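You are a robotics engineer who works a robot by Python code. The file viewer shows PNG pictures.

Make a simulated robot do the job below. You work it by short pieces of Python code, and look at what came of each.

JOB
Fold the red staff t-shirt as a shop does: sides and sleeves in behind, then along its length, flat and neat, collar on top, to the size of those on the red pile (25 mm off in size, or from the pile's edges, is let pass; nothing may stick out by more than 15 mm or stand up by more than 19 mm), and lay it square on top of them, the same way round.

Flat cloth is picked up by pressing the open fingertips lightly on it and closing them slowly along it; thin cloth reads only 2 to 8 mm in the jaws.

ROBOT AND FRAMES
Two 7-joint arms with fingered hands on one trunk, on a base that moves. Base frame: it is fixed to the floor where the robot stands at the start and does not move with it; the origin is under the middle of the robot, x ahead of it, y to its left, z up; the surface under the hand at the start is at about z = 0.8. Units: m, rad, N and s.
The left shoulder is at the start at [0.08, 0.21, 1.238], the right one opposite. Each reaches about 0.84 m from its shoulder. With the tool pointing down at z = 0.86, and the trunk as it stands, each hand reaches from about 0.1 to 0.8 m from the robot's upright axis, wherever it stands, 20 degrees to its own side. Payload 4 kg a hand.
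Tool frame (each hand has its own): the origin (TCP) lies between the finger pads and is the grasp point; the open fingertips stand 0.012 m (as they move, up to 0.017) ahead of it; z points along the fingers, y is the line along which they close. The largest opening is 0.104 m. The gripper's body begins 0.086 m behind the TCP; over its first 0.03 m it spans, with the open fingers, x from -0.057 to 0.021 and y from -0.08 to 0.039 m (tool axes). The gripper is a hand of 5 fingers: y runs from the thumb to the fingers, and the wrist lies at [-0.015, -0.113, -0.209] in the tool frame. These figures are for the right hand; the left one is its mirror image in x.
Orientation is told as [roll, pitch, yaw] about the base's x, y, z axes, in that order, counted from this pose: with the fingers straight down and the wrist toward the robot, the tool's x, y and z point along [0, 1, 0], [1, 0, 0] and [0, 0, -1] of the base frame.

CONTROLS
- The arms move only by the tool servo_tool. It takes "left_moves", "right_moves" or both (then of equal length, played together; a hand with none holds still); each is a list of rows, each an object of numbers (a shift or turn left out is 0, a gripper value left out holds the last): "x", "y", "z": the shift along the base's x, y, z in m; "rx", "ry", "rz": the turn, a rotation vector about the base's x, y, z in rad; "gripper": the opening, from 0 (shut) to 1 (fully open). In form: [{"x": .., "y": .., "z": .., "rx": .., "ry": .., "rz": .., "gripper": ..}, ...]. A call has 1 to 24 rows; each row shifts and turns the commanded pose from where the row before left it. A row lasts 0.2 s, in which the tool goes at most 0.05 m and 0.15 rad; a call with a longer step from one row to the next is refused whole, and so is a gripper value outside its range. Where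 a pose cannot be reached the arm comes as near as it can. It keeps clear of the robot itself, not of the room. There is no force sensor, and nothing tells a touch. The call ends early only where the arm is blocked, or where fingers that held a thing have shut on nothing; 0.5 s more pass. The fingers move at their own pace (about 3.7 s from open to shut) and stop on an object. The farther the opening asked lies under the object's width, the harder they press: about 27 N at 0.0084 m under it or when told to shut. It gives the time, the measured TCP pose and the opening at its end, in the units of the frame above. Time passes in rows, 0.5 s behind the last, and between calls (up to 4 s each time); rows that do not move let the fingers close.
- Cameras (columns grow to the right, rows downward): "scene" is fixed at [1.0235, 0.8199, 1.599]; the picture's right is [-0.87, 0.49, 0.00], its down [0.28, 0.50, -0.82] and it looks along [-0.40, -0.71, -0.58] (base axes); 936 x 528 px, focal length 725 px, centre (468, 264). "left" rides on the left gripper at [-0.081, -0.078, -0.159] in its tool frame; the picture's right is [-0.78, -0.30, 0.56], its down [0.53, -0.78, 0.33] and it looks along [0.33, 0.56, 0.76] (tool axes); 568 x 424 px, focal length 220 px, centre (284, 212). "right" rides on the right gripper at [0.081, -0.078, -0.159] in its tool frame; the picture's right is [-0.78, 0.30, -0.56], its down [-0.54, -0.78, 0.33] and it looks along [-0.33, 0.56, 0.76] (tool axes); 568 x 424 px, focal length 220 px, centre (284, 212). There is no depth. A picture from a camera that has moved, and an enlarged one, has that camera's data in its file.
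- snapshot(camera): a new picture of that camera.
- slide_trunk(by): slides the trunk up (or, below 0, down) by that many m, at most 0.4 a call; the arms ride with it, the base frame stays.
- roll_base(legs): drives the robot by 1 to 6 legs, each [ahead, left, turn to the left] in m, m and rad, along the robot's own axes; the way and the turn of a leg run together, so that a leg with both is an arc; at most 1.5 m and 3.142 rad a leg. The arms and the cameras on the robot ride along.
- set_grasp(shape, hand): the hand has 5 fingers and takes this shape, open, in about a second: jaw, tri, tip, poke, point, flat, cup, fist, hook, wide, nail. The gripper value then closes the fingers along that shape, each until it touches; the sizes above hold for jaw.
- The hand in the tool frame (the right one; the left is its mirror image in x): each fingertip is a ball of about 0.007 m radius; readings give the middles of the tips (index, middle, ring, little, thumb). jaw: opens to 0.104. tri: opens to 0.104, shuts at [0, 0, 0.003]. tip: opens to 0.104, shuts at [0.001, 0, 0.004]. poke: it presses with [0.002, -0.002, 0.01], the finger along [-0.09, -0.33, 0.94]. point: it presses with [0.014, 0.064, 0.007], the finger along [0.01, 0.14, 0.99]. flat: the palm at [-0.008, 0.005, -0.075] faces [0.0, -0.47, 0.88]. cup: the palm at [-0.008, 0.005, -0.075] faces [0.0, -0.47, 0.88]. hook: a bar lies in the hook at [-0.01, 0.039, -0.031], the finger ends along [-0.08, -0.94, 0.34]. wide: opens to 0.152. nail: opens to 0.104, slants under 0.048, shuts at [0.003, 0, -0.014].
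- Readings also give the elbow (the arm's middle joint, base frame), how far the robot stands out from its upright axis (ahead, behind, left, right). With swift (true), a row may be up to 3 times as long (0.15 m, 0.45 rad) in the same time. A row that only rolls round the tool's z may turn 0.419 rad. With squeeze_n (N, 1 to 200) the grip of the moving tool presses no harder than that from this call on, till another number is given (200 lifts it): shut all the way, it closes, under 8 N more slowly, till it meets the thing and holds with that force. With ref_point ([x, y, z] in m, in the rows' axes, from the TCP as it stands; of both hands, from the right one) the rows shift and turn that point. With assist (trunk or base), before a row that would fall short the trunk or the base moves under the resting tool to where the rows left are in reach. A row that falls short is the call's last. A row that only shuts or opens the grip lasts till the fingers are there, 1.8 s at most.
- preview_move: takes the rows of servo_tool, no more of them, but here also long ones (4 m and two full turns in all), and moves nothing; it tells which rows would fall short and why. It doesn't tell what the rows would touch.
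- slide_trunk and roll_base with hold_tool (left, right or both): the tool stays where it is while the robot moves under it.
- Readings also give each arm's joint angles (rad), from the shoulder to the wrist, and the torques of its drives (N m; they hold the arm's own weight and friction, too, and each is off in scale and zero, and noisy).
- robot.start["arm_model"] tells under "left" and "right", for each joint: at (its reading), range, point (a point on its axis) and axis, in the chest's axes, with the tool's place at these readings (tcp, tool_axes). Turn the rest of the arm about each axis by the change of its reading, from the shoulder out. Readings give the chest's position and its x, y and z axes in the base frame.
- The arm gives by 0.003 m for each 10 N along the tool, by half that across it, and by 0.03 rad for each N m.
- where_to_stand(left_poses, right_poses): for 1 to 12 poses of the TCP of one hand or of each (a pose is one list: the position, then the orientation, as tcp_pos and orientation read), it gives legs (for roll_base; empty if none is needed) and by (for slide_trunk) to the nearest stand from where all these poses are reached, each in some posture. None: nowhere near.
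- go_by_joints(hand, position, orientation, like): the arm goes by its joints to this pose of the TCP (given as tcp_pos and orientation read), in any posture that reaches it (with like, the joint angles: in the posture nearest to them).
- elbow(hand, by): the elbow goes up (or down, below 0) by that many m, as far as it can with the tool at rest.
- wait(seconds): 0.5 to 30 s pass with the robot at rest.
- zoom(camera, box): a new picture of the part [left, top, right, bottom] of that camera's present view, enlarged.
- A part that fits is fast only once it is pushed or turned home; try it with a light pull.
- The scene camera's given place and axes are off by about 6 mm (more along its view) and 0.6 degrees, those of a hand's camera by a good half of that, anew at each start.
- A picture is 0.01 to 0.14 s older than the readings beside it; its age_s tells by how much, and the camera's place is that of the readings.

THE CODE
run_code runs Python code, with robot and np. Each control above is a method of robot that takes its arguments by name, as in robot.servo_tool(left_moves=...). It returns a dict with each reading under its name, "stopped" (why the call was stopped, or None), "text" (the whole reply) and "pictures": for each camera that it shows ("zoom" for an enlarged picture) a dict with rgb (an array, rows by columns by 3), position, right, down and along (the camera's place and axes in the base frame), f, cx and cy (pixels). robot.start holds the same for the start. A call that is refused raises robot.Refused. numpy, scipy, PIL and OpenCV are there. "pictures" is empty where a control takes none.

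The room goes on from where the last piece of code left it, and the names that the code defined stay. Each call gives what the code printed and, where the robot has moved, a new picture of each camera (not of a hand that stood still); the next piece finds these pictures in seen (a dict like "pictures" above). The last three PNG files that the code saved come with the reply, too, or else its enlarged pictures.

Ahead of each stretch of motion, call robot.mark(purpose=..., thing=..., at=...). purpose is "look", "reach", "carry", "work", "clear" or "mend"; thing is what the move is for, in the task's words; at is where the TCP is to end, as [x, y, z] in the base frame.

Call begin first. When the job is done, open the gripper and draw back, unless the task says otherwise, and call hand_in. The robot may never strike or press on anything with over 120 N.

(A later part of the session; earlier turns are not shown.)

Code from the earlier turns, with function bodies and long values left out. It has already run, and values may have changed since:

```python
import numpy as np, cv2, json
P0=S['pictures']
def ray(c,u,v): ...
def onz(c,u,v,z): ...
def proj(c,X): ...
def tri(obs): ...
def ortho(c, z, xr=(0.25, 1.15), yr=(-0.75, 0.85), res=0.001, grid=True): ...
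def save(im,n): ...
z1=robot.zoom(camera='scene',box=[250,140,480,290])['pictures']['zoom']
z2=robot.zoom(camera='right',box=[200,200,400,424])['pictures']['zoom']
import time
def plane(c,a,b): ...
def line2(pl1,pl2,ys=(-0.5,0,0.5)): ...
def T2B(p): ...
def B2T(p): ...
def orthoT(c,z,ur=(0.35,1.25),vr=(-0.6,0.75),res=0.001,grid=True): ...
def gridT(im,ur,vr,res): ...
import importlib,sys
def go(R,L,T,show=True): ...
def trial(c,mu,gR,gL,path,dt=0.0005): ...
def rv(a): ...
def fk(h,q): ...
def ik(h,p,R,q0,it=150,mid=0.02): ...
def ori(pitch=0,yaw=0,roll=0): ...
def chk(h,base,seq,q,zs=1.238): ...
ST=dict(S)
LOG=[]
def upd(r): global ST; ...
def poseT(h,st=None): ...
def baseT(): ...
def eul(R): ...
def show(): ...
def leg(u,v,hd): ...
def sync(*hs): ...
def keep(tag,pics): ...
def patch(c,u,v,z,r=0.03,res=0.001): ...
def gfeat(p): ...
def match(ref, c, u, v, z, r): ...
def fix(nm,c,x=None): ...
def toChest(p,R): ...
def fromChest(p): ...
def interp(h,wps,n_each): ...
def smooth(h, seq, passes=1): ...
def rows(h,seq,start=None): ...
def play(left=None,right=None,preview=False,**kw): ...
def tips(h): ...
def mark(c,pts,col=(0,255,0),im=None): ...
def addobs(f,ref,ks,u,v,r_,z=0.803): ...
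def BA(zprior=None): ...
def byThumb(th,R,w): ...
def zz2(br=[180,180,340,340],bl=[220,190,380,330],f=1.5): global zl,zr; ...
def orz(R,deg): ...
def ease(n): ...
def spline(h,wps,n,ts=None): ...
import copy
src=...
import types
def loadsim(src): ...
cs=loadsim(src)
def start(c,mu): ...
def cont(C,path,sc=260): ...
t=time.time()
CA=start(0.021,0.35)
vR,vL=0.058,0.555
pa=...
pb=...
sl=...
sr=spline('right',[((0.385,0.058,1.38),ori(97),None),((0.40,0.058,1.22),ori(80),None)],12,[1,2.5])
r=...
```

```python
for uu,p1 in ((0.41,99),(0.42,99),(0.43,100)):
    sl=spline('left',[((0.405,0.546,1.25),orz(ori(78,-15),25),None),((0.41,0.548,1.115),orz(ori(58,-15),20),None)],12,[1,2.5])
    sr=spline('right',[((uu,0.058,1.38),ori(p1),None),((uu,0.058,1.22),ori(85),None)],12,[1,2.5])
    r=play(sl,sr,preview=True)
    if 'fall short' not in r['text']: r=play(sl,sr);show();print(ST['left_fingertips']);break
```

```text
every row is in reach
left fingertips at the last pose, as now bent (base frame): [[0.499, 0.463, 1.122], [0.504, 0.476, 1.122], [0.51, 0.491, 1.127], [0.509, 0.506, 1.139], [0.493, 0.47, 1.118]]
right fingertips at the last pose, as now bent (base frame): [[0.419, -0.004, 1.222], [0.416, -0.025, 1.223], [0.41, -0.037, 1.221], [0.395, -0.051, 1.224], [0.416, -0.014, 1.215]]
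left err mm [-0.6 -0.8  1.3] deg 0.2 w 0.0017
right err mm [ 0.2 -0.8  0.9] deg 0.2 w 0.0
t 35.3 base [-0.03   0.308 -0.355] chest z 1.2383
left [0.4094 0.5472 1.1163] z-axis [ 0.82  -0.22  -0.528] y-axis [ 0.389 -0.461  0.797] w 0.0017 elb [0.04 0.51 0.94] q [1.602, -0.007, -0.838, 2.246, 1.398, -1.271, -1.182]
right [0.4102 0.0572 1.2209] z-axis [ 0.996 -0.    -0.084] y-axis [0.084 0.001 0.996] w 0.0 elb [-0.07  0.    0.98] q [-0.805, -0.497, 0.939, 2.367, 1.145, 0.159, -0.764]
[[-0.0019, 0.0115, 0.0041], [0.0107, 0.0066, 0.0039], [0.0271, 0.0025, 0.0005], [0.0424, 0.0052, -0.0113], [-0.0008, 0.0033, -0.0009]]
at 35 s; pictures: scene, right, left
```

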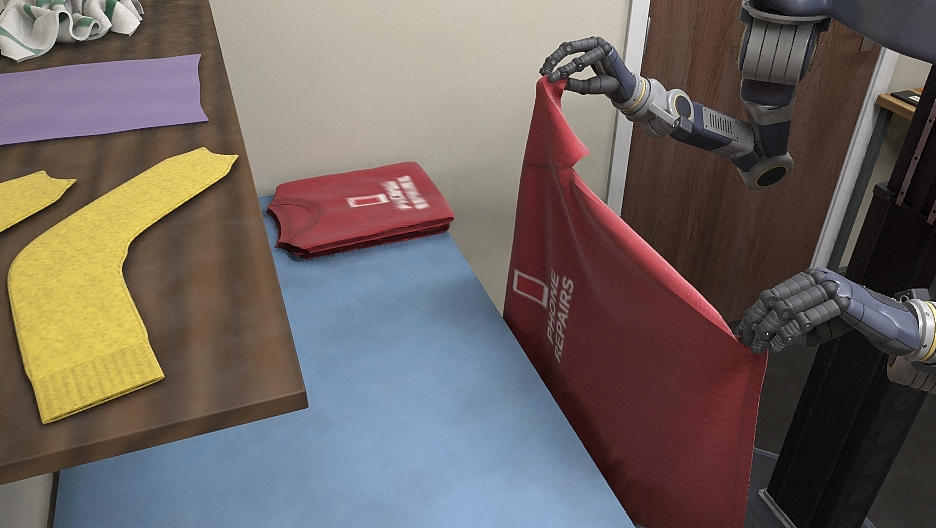

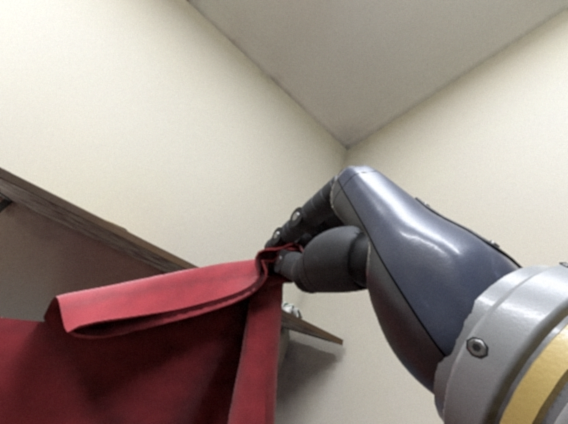

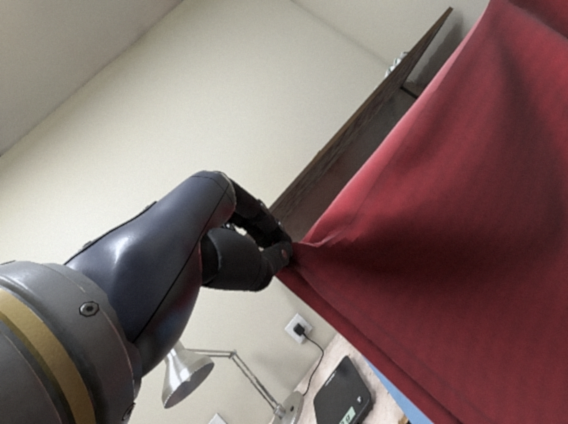

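```python
robot.mark(purpose='work',thing='red t-shirt: draw it onto the table face down',at=T2B([0.75,0.058,1.09]).tolist())
sl=spline('left',[((0.55,0.549,1.055),orz(ori(50,-12),15),None),((0.68,0.550,1.01),orz(ori(45,-10),10),None)],18)
sr=spline('right',[((0.58,0.058,1.15),ori(72),None),((0.75,0.058,1.09),ori(62),None)],18)
r=play(sl,sr,preview=True)
if 'fall short' not in r['text']: r=play(sl,sr);show();print(ST['left_fingertips'])
```

```text
every row is in reach
left fingertips at the last pose, as now bent (base frame): [[0.769, 0.422, 1.016], [0.772, 0.436, 1.014], [0.774, 0.452, 1.016], [0.774, 0.468, 1.028], [0.761, 0.428, 1.014]]
right fingertips at the last pose, as now bent (base frame): [[0.755, -0.061, 1.09], [0.752, -0.082, 1.091], [0.745, -0.094, 1.091], [0.733, -0.108, 1.098], [0.749, -0.07, 1.085]]
left err mm [-1.3 -0.2  1.8] deg 0.4 w 0.0016
right err mm [-0.   0.1  0.9] deg 0.4 w 0.0
t 39.8 base [-0.03   0.308 -0.355] chest z 1.2377
left [0.6787 0.5498 1.0118] z-axis [ 0.701 -0.12  -0.703] y-axis [ 0.651 -0.294  0.7  ] w 0.0016 elb [0.17 0.65 1.  ] q [0.759, 0.684, -0.833, 1.332, 1.009, -0.419, -0.628]
right [0.75   0.0581 1.0909] z-axis [ 0.885  0.004 -0.465] y-axis [0.465 0.002 0.885] w 0.0 elb [0.25 0.19 1.04] q [-0.353, 0.876, 0.955, 1.124, 1.005, -0.49, -1.616]
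[[-0.0019, 0.0115, 0.0041], [0.0107, 0.0066, 0.0039], [0.0271, 0.0025, 0.0005], [0.0424, 0.0052, -0.0113], [-0.0008, 0.0033, -0.0009]]
at 40 s; pictures: scene, right, left
```

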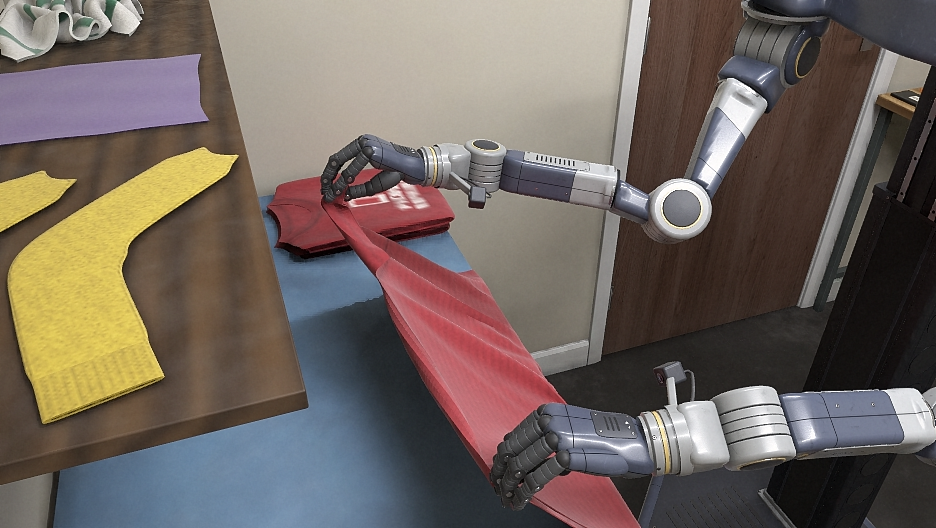

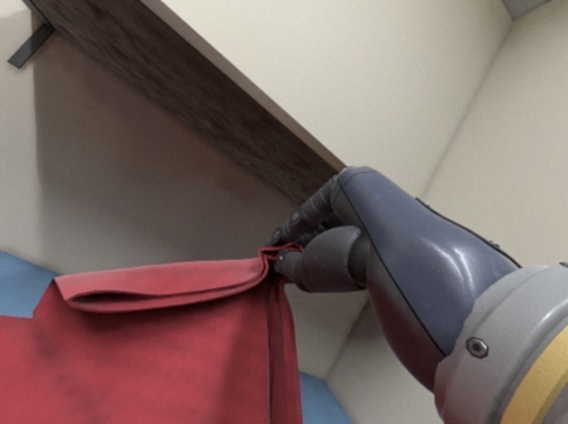

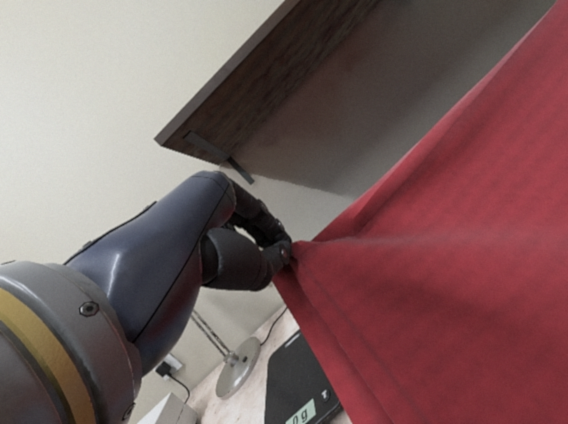

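```python
zs=robot.zoom(camera='scene',box=[300,180,580,380])['pictures']['zoom'];save(zs['rgb'],'z2.png')
cS=fix('scene',seen['scene']);print(B2T(onz(cS,474,270,0.803)),B2T(onz(cS,640,527,0.803)))
zr=robot.zoom(camera='right',box=[150,230,410,424])['pictures']['zoom'];save(zr['rgb'],'z1.png')
```

```text
[ 0.48283728 -0.08035599  0.803     ] [0.48013151 0.52030069 0.803     ]
at 41 s; pictures: z2.png, z1.png
```

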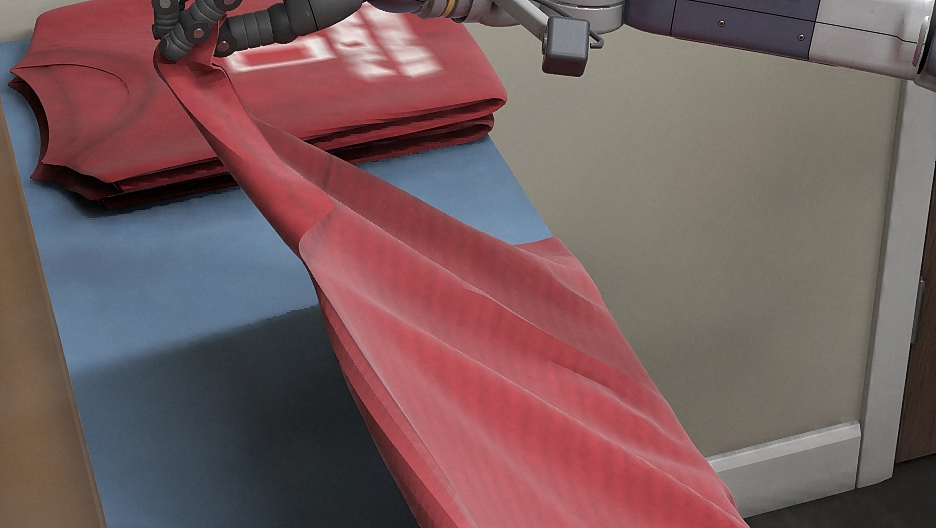

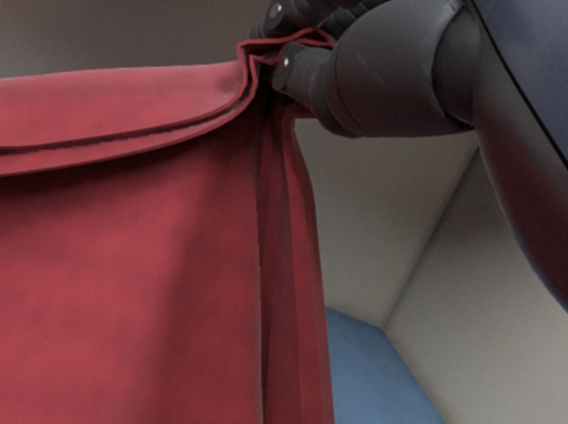

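```python
robot.mark(purpose='work',thing='red t-shirt: draw it onto the table face down',at=T2B([1.0,0.058,1.09]).tolist())
r=upd(robot.roll_base(legs=[leg(0.22,0.31,0)]));show();sync();print(ST['left_fingertips'])
```

```text
t 43.3 base [ 0.216  0.311 -0.24 ] chest z 1.2377
left [0.9234 0.5538 1.011 ] z-axis [ 0.696 -0.124 -0.707] y-axis [ 0.657 -0.288  0.697] w 0.0016 elb [0.42 0.66 1.  ] q [0.757, 0.688, -0.831, 1.33, 1.007, -0.426, -0.62]
right [0.9963 0.0621 1.0905] z-axis [ 0.885  0.008 -0.465] y-axis [0.465 0.004 0.885] w 0.0 elb [0.5  0.19 1.04] q [-0.351, 0.874, 0.953, 1.124, 1.009, -0.49, -1.618]
[[-0.0019, 0.0115, 0.0041], [0.0107, 0.0066, 0.0039], [0.0271, 0.0025, 0.0005], [0.0424, 0.0052, -0.0113], [-0.0008, 0.0033, -0.0009]]
at 43 s; pictures: scene, right, left
```

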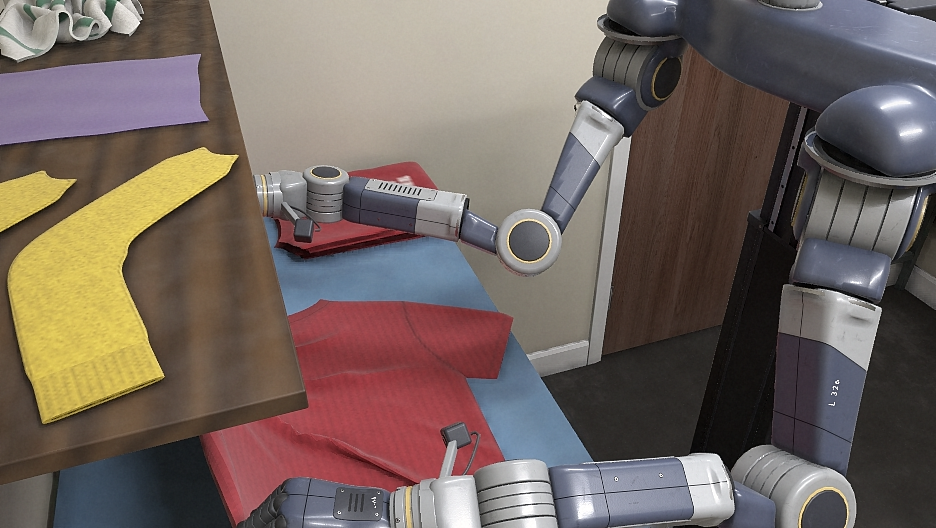

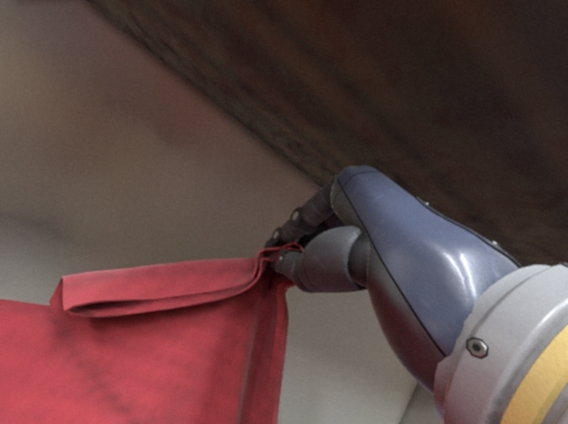

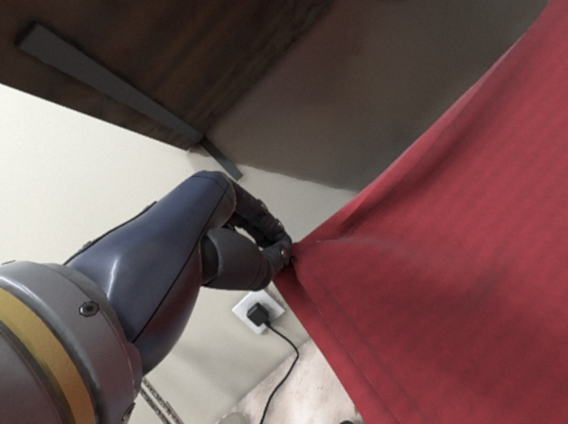

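```python
keep('flipped',seen)
zs=robot.zoom(camera='scene',box=[190,280,630,528])['pictures']['zoom'];save(zs['rgb'],'z2.png')
save(orthoT(fix('scene',zs),0.803,ur=(0.42,1.05),vr=(-0.25,0.62),res=0.0007),'o.png')
```

```text
at 44 s; pictures: z2.png, o.png
```

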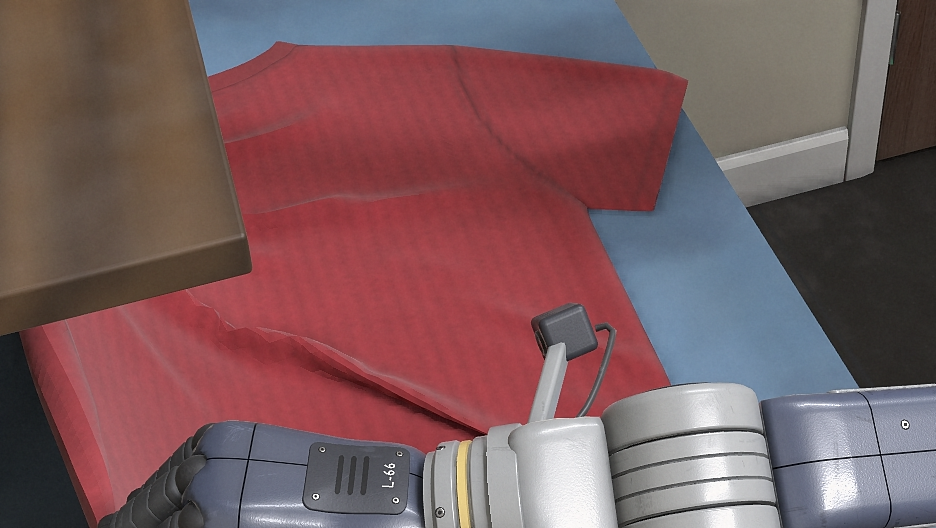

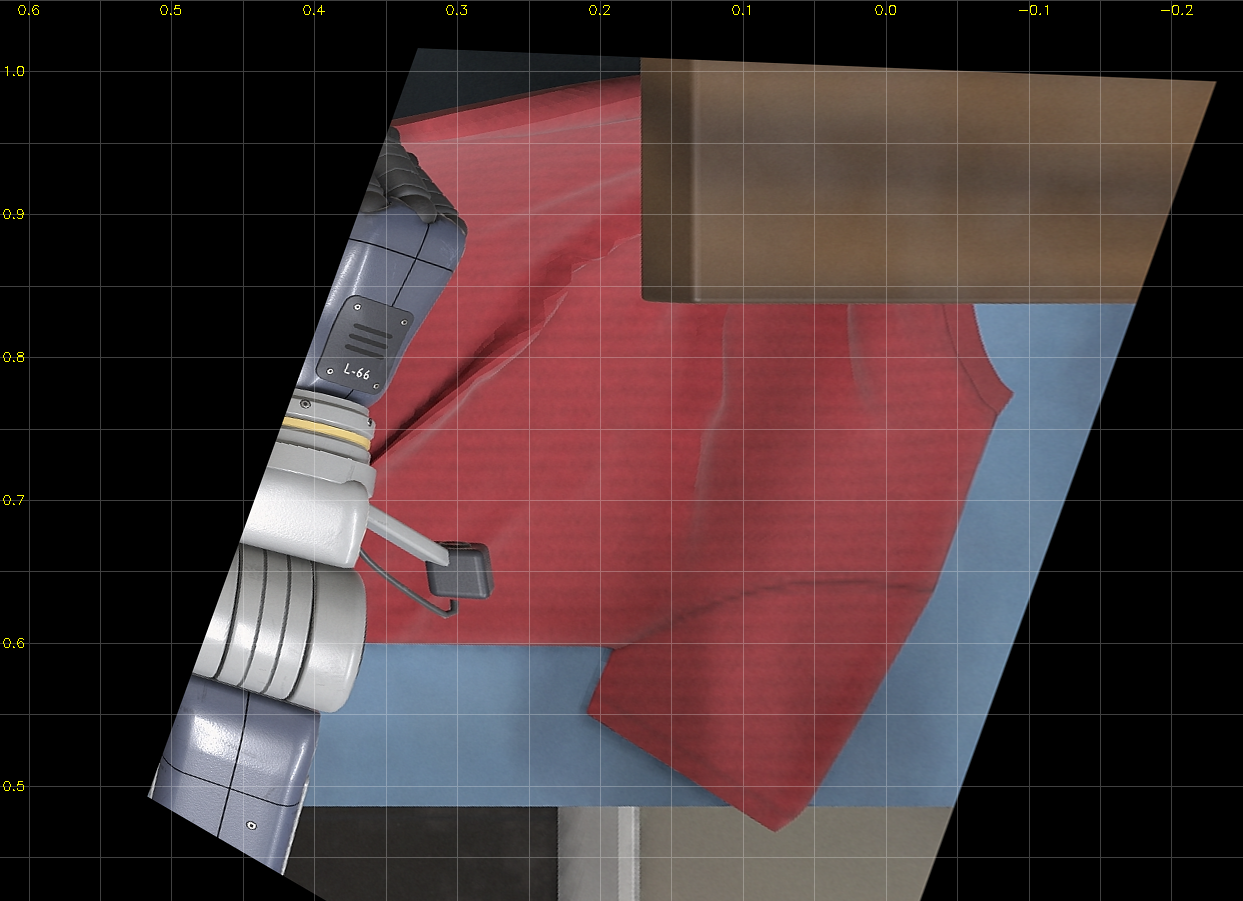

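```python
cA=fix('scene',z1);c0=fix('right',P0['right']);cz2=fix('right',z2);c1=fix('right',LOG[1][2]['right'])
ims=[]
for zq in (0.802,0.826):
    ims.append(np.concatenate([orthoT(c,zq,ur=(0.43,0.88),vr=(-0.56,-0.18),res=0.0007) for c in (cA,cz2,c1)],1))
save(np.concatenate(ims,0),'o.png')
print(B2T(tri([(cA,650,78),(cz2,378,392)])[0]),tri([(cA,650,78),(cz2,378,392)])[1])
for a,b in (((404,207),(None)),):pass
print('bottom edge',[B2T(onz(cA,u,v,0.801)).round(4) for u,v in ((250,419),(500,367),(755,322))])
```

```text
[ 0.47129802 -0.49347276  0.83110662] [[2.1, 2.2], [1.7, -0.4]]
bottom edge [array([ 0.7829, -0.2314,  0.801 ]), array([ 0.6399, -0.2356,  0.801 ]), array([ 0.4875, -0.2317,  0.801 ])]
at 44 s; pictures: o.png
```

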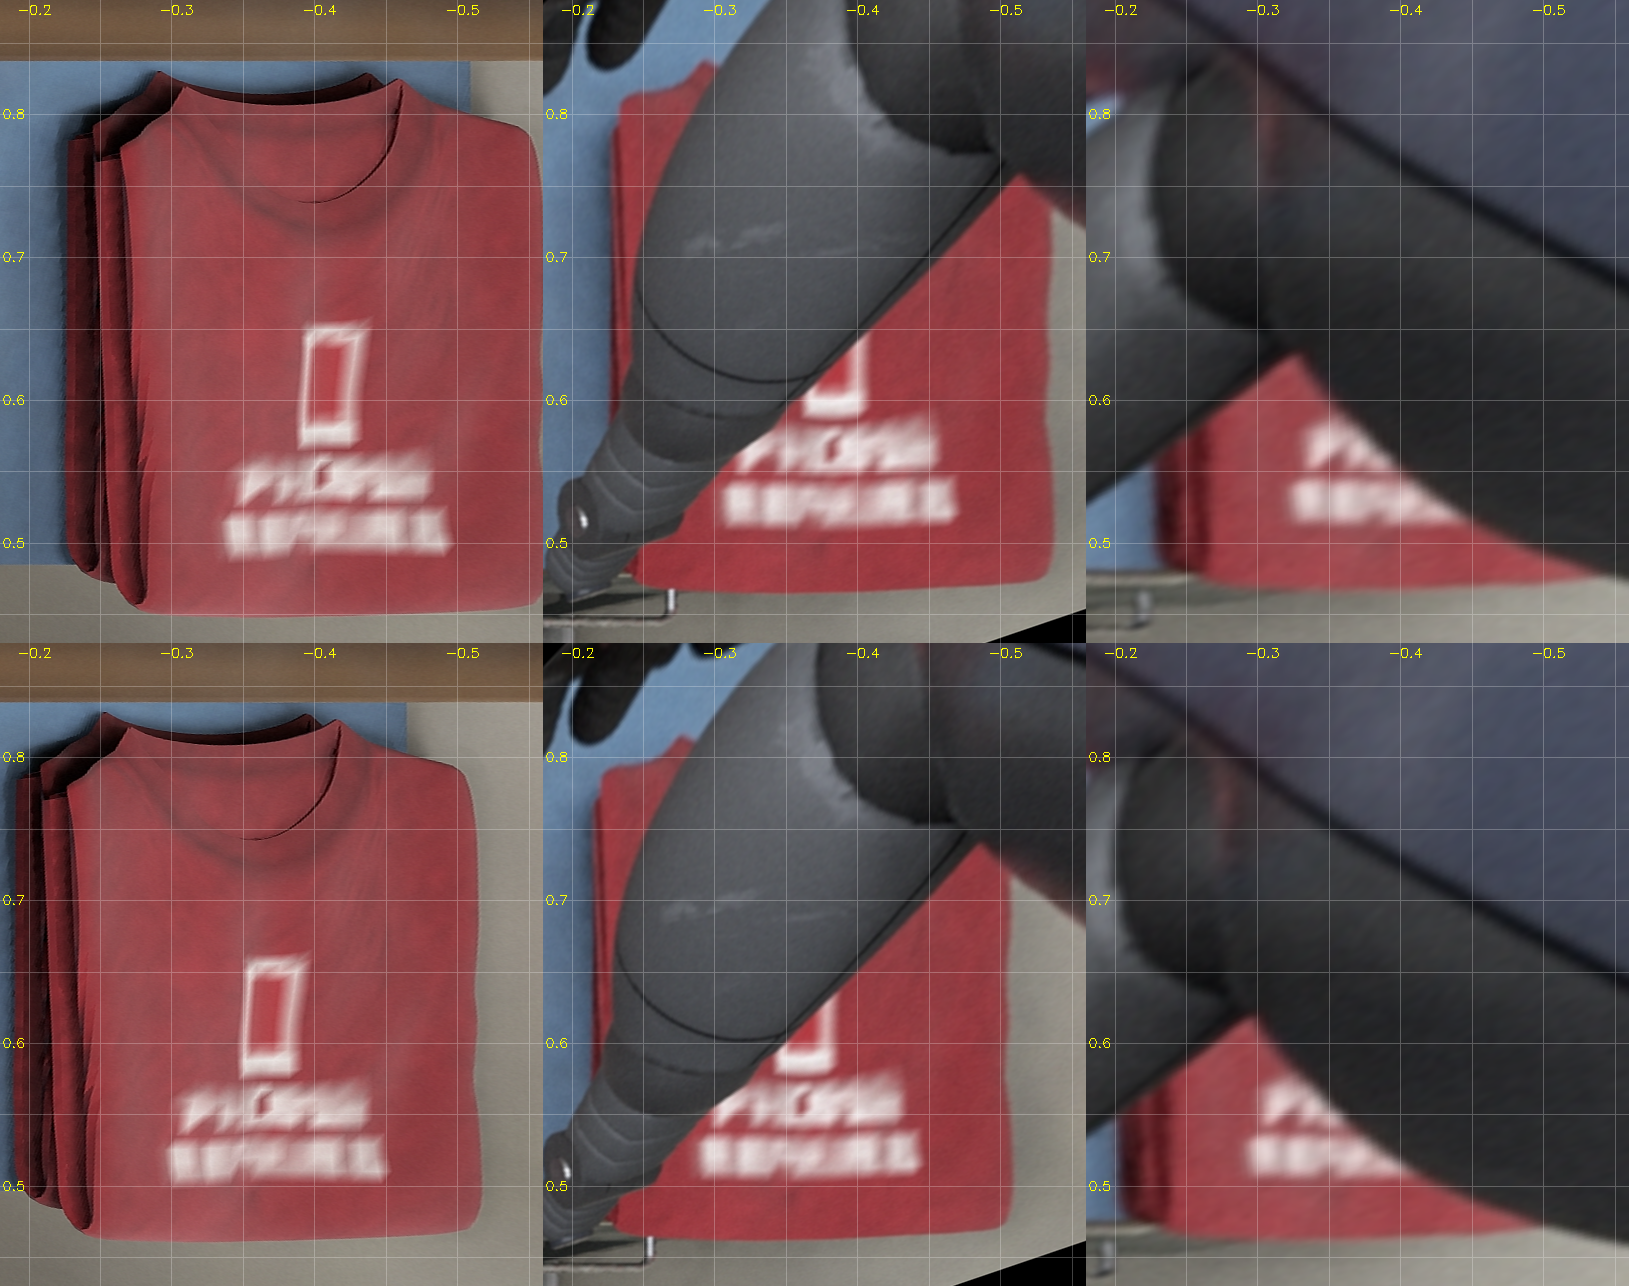

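```python
robot.mark(purpose='work',thing='red t-shirt: lay it down to the first fold line',at=T2B([1.02,0.072,1.02]).tolist())
sl=spline('left',[((0.988,0.585,0.92),ori(18,-25),None)],9)
sr=spline('right',[((1.02,0.072,1.02),ori(52),None)],9)
r=play(sl,sr,preview=True)
if 'fall short' not in r['text']: r=play(sl,sr);show();print(ST['left_fingertips'])
zs=robot.zoom(camera='scene',box=[140,280,620,528])['pictures']['zoom'];save(zs['rgb'],'z2.png')
zl=robot.zoom(camera='left',box=[220,170,420,370])['pictures']['zoom'];save(zl['rgb'],'z1.png')
```

```text
every row is in reach
left fingertips at the last pose, as now bent (base frame): [[1.08, 0.405, 0.92], [1.084, 0.418, 0.918], [1.089, 0.434, 0.921], [1.096, 0.447, 0.933], [1.073, 0.411, 0.922]]
right fingertips at the last pose, as now bent (base frame): [[1.024, -0.091, 1.02], [1.021, -0.112, 1.021], [1.013, -0.124, 1.02], [1.002, -0.138, 1.029], [1.017, -0.1, 1.015]]
left err mm [0.1 0.  0. ] deg 0.0 w 0.0015
right err mm [-0.   0.2 -0.2] deg 0.4 w 0.0
t 46.6 base [ 0.216  0.311 -0.24 ] chest z 1.2377
left [0.9881 0.585  0.92  ] z-axis [ 0.28  -0.13  -0.951] y-axis [ 0.862 -0.402  0.309] w 0.0015 elb [0.54 0.64 1.1 ] q [0.421, 1.147, -0.744, 0.424, 1.393, -0.731, -0.935]
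right [1.02   0.0722 1.0198] z-axis [ 0.791 -0.004 -0.611] y-axis [ 0.611 -0.001  0.791] w 0.0 elb [0.51 0.19 1.04] q [-0.305, 0.913, 0.948, 0.923, 0.855, -0.4, -1.555]
[[-0.0019, 0.0115, 0.0041], [0.0107, 0.0066, 0.0039], [0.0271, 0.0025, 0.0005], [0.0424, 0.0052, -0.0113], [-0.0014, 0.004, -0.0012]]
at 47 s; pictures: scene, right, left, z2.png, z1.png
```

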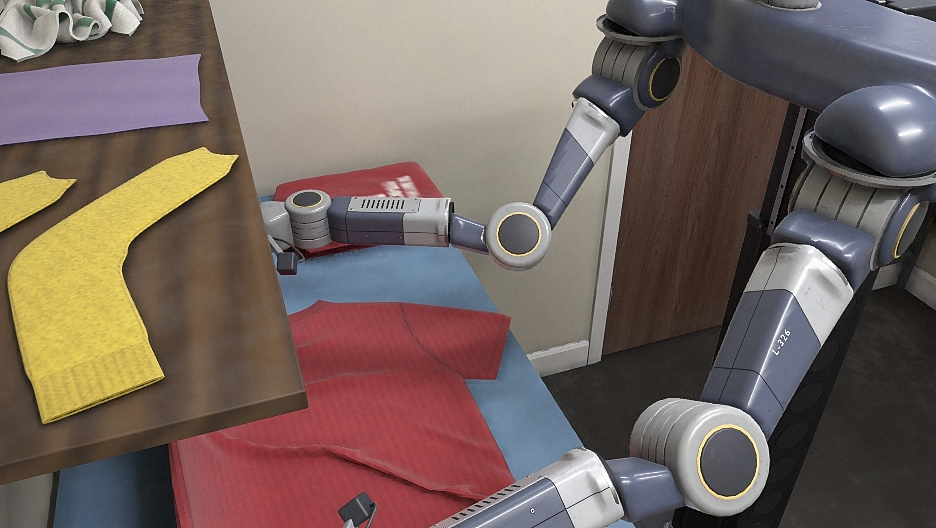

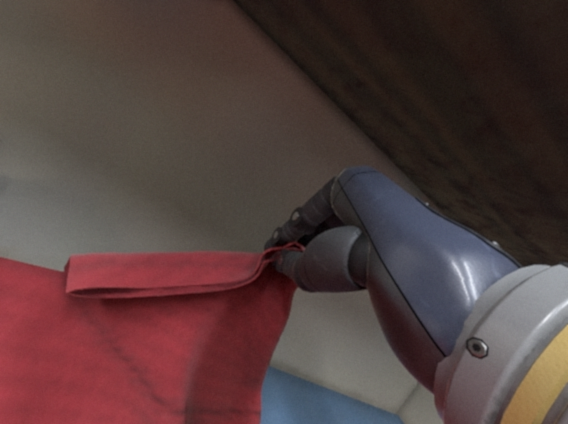

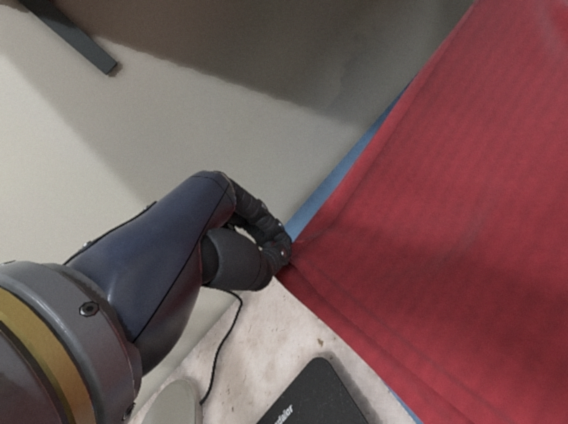

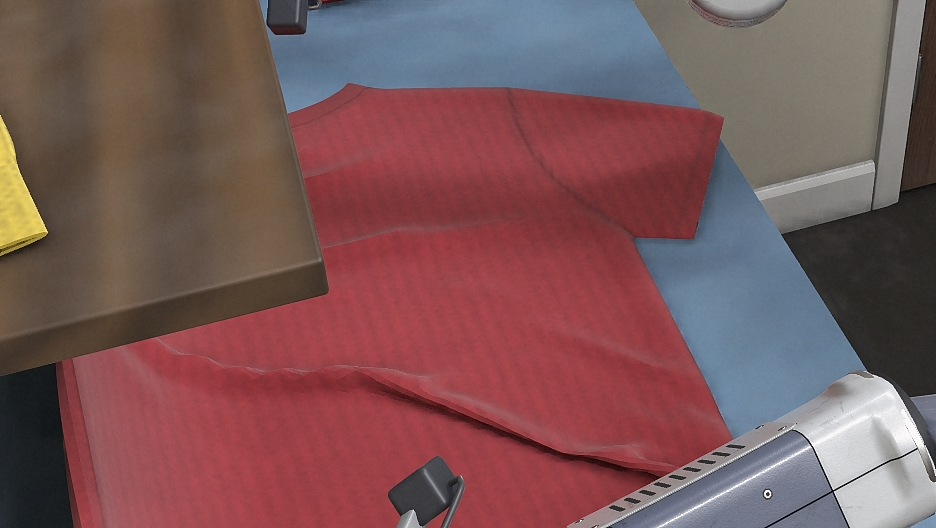

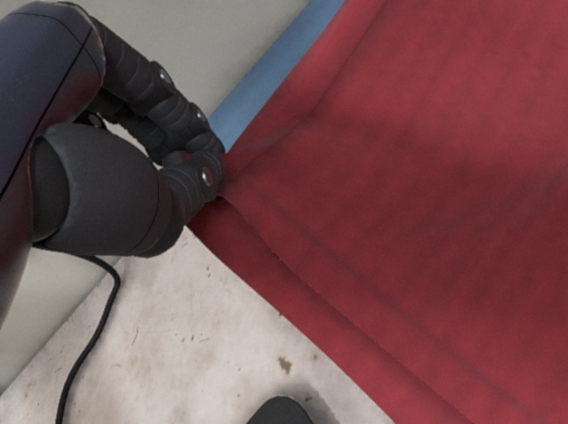

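```python
save(orthoT(fix('scene',zs),0.803,ur=(0.42,1.1),vr=(-0.25,0.62),res=0.0007),'o.png')
save(orthoT(fix('left',seen['left']),0.803,ur=(0.6,1.2),vr=(0.1,0.75),res=0.001),'o2.png')
cS=fix('scene',zs)
for n,px in dict(armpit=(635,238),e1=(690,345),e2=(731,441),low=(694,238),tip=(724,117),sh=(510,88),col=(350,83)).items(): print(n,B2T(onz(cS,*px,0.803)).round(4))
```

```text
armpit [0.5979 0.1938 0.803 ]
e1 [0.5977 0.3139 0.803 ]
e2 [0.603  0.4041 0.803 ]
low [0.5533 0.21   0.803 ]
tip [0.471  0.0756 0.803 ]
sh [ 0.6397 -0.0303  0.803 ]
col [ 0.7767 -0.0879  0.803 ]
at 47 s; pictures: o.png, o2.png
```

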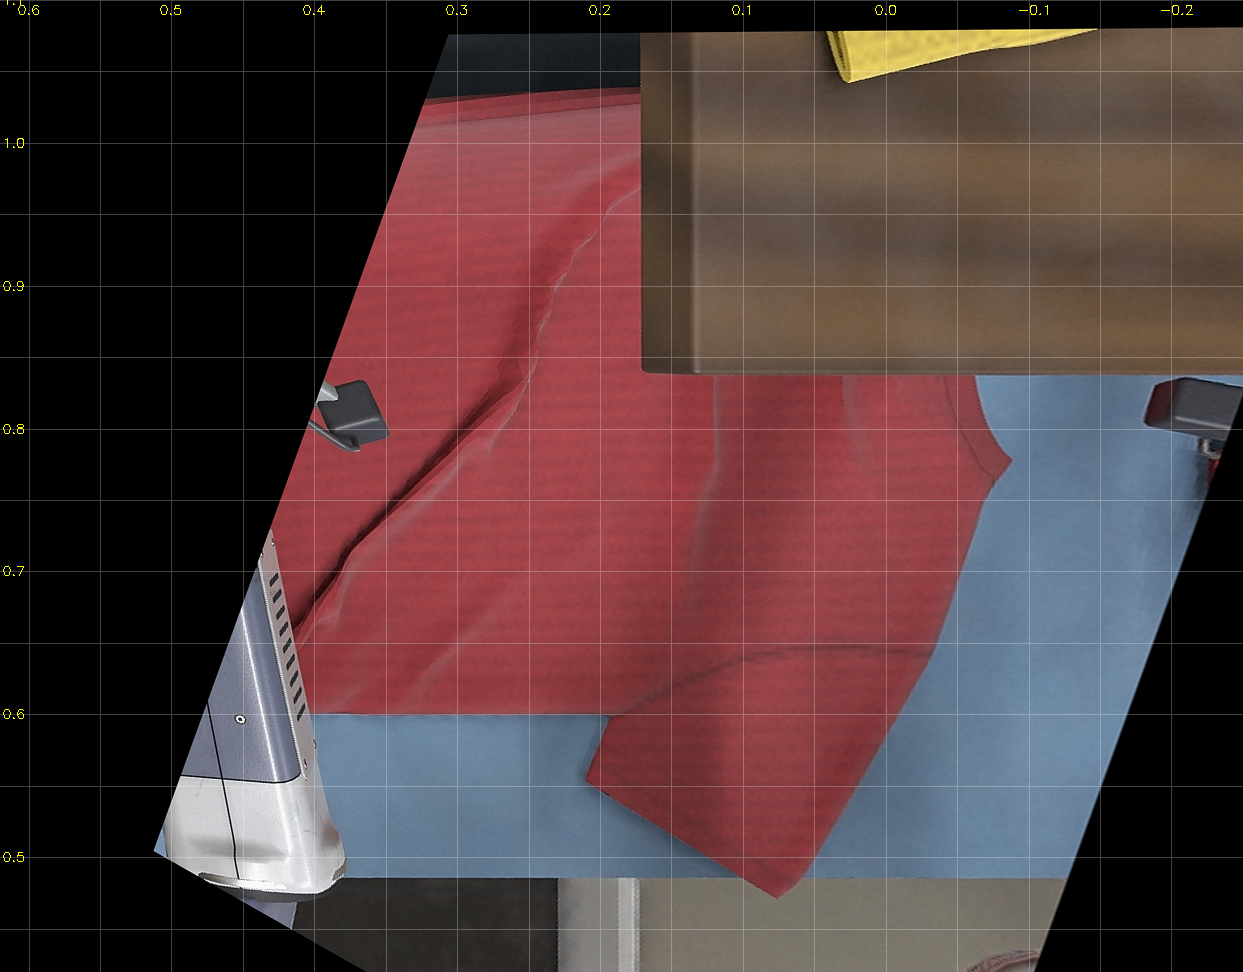

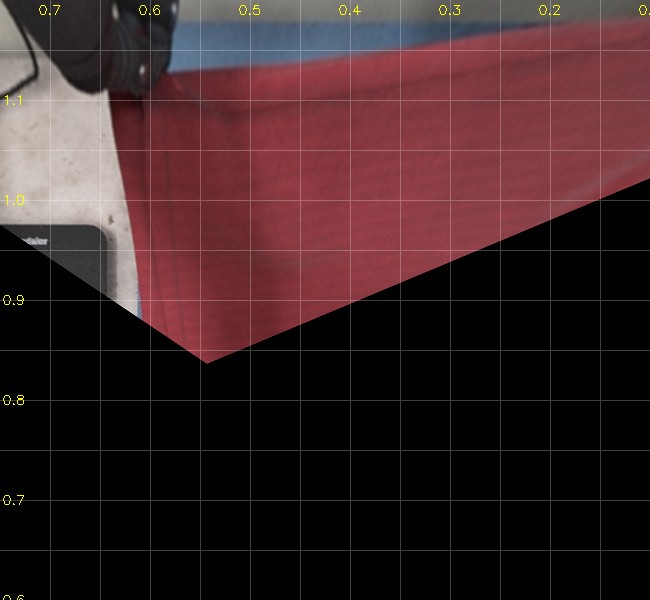

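```python
robot.mark(purpose='work',thing='red t-shirt: fold the far side and sleeve in',at=T2B([0.79,0.08,0.86]).tolist())
sl=spline('left',[((0.992,0.588,0.888),ori(12,-28),None),((0.945,0.589,0.875),ori(8,-32),None),((0.903,0.589,0.845),ori(5,-35),None)],20,[1,2,3.4])
sr=spline('right',[((0.985,0.078,1.005),ori(48),None),((0.885,0.08,0.97),ori(42),None),((0.792,0.08,0.868),ori(35),None)],20,[1,2,3.4])
r=play(sl,sr,preview=True)
if 'fall short' not in r['text']: r=play(sl,sr);show()
```

```text
left hand would fall short: row 6 (row 6: joint 4 at its end (1 is at the shoulder); short by 0.005 m and 0.017 rad; another posture of the arm reaches the last pose; with assist the robot looks for a place from which the rows are in reach)
left fingertips at the last pose, as now bent (base frame): [[0.995, 0.421, 0.842], [1.001, 0.434, 0.842], [1.009, 0.449, 0.846], [1.02, 0.459, 0.858], [0.99, 0.428, 0.847]]
right fingertips at the last pose, as now bent (base frame): [[0.799, -0.045, 0.866], [0.799, -0.067, 0.867], [0.79, -0.078, 0.868], [0.782, -0.093, 0.879], [0.792, -0.055, 0.865]]
at 47 s; pictures: scene
```

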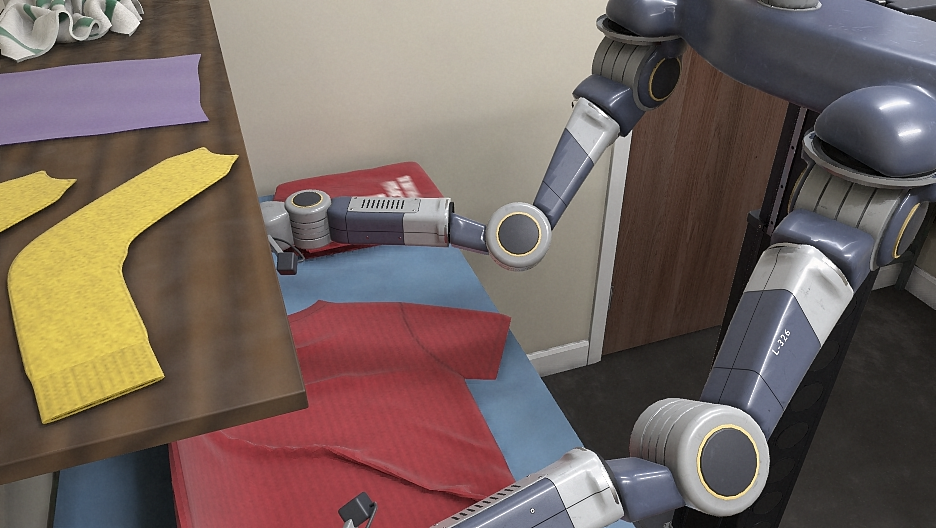

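```python
sl=spline('left',[((0.985,0.588,0.888),ori(22,-22),None),((0.945,0.589,0.875),ori(16,-27),None),((0.903,0.589,0.845),ori(10,-32),None)],20,[1,2,3.4])
r=play(sl,sr,preview=True)
if 'fall short' not in r['text']: r=play(sl,sr);show()
```

```text
every row is in reach
left fingertips at the last pose, as now bent (base frame): [[0.996, 0.421, 0.843], [1.001, 0.434, 0.842], [1.008, 0.45, 0.846], [1.018, 0.461, 0.858], [0.99, 0.428, 0.847]]
right fingertips at the last pose, as now bent (base frame): [[0.799, -0.045, 0.866], [0.799, -0.067, 0.867], [0.79, -0.078, 0.868], [0.782, -0.093, 0.879], [0.792, -0.055, 0.865]]
left err mm [-0.1  0.4 -0.3] deg 0.3 w 0.0014
right err mm [ 0.2 -0.2  0.7] deg 0.2 w 0.0
t 52.1 base [ 0.216  0.311 -0.24 ] chest z 1.2377
left [0.9029 0.5894 0.8447] z-axis [ 0.152 -0.091 -0.984] y-axis [ 0.836 -0.519  0.177] w 0.0014 elb [0.48 0.67 1.05] q [0.604, 0.941, -0.871, 0.703, 1.29, -0.841, -0.909]
right [0.7922 0.0798 0.8687] z-axis [ 0.572 -0.003 -0.82 ] y-axis [ 0.82  -0.002  0.572] w 0.0 elb [0.31 0.2  0.95] q [-1.23, 0.311, 1.656, 1.614, 0.585, -0.539, -0.962]
at 52 s; pictures: scene, right, left
```

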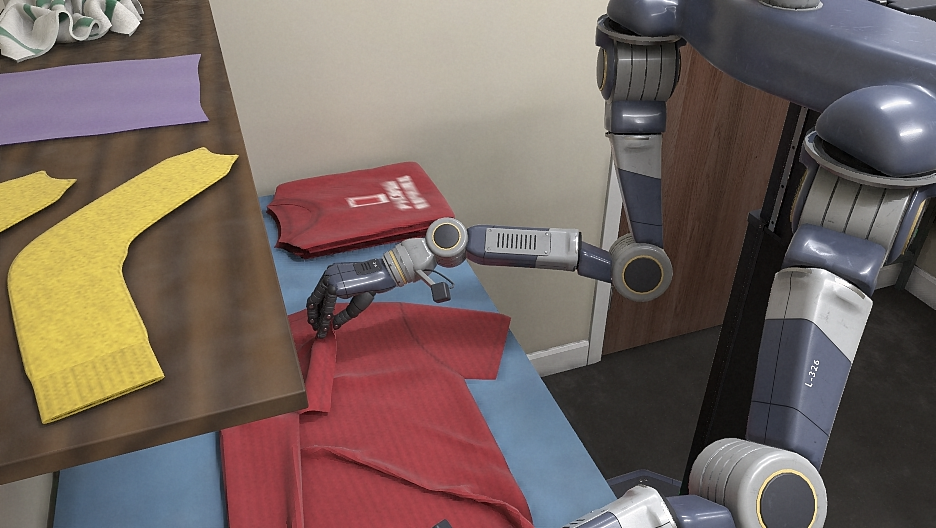

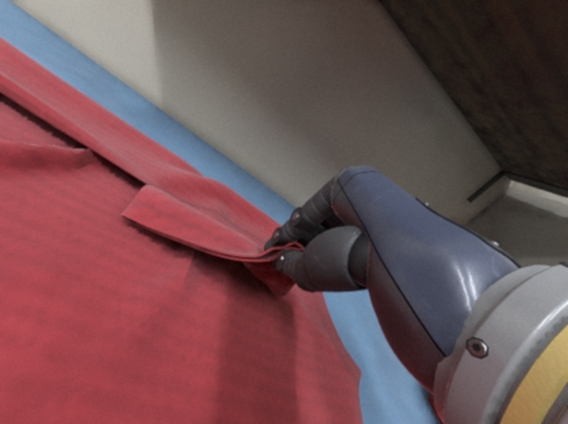

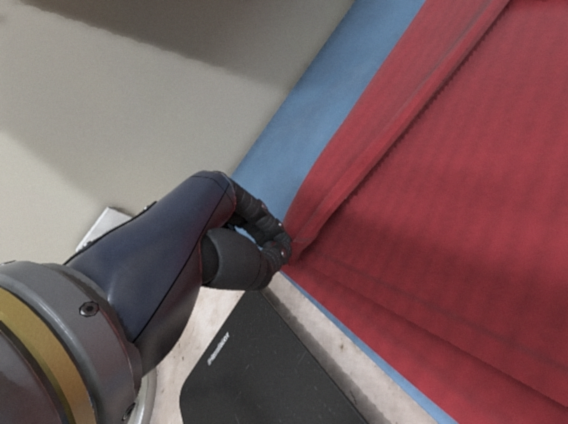

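```python
keep('fold1a',seen)
zs=robot.zoom(camera='scene',box=[140,280,620,528])['pictures']['zoom']
def tri3(zq=0.808,ur=(0.44,1.1),vr=(-0.2,0.68),res=0.001,s=None):
    a=orthoT(fix('scene',s or seen['scene']),zq,ur,vr,res);b=orthoT(fix('left',cur('left')),zq,ur,vr,res);c=orthoT(fix('right',cur('right')),zq,ur,vr,res)
    save(np.concatenate([np.concatenate([b,c],1),np.concatenate([a,np.zeros_like(a)],1)],0),'o.png')
def cur(nm): return robot.snapshot(camera=nm)['pictures'][nm]
tri3(s=zs)
zl=robot.zoom(camera='left',box=[220,100,500,330])['pictures']['zoom'];save(zl['rgb'],'z1.png')
```

```text
at 53 s; pictures: o.png, z1.png
```

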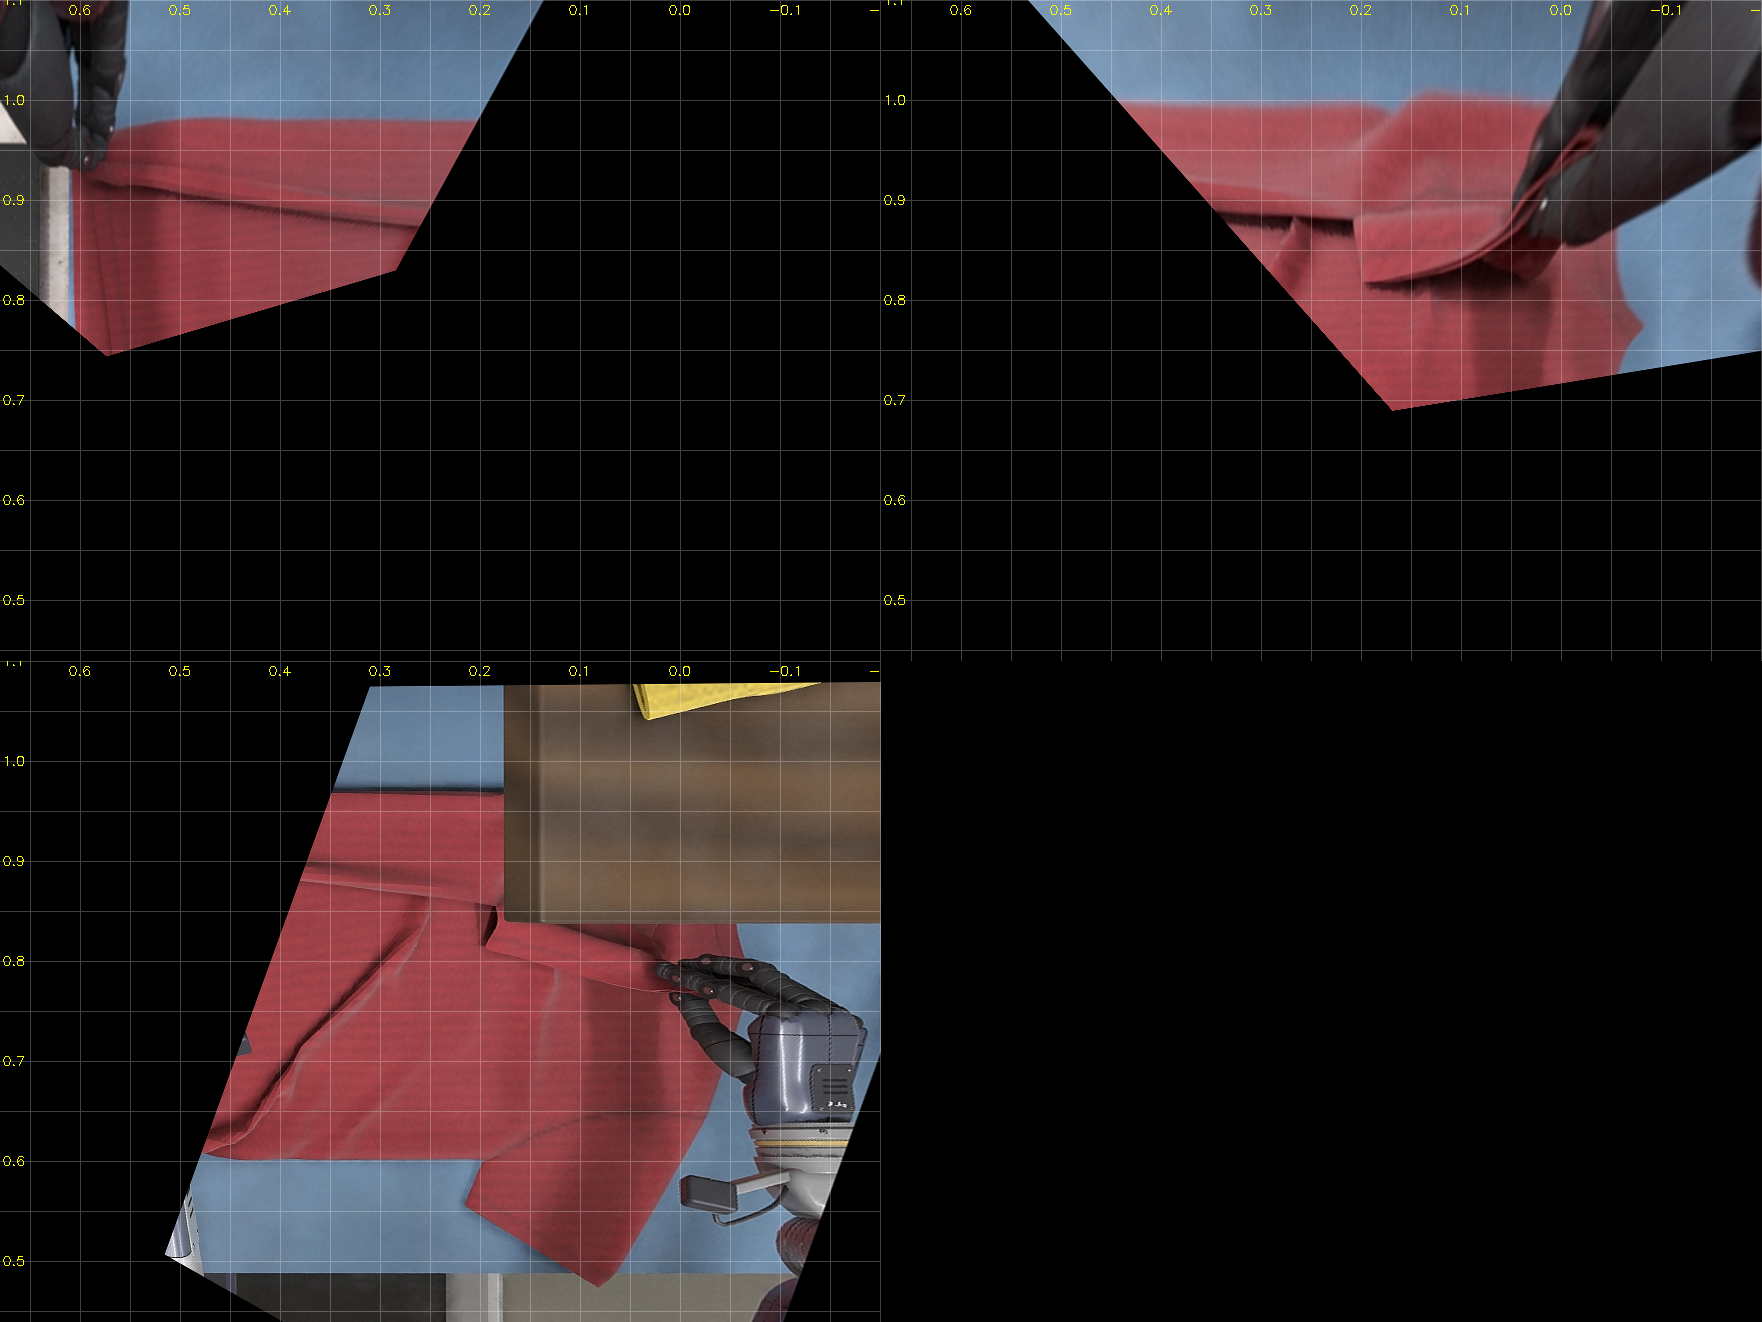

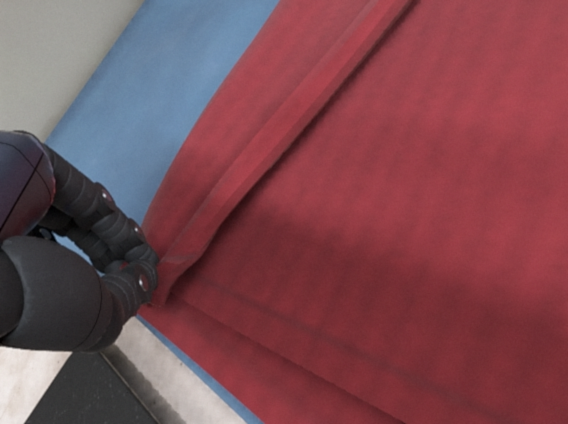

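```python
robot.mark(purpose='work',thing='red t-shirt: ease the far fold out to its line',at=T2B([0.84,0.078,0.915]).tolist())
sl=spline('left',[((0.948,0.591,0.868),ori(14,-28),None)],7)
sr=spline('right',[((0.842,0.077,0.915),None,None)],7)
r=play(sl,sr)
zs=robot.zoom(camera='scene',box=[140,280,620,528])['pictures']['zoom']
def tri3(zq=0.808,ur=(0.56,1.08),vr=(-0.2,0.68),res=0.001,s=None):
    a=orthoT(fix('scene',s or seen['scene']),zq,ur,vr,res);b=orthoT(fix('left',cur('left')),zq,ur,vr,res);c=orthoT(fix('right',cur('right')),zq,ur,vr,res)
    save(np.concatenate([np.concatenate([b,c],1),np.concatenate([a,np.zeros_like(a)],1)],0),'o.png')
tri3(s=zs)
```

```text
left err mm [ 0.1 -0.2 -0.7] deg 0.3 w 0.0014
right err mm [0.2 0.2 0.9] deg 0.2 w 0.0
at 55 s; pictures: scene, right, left, o.png
```

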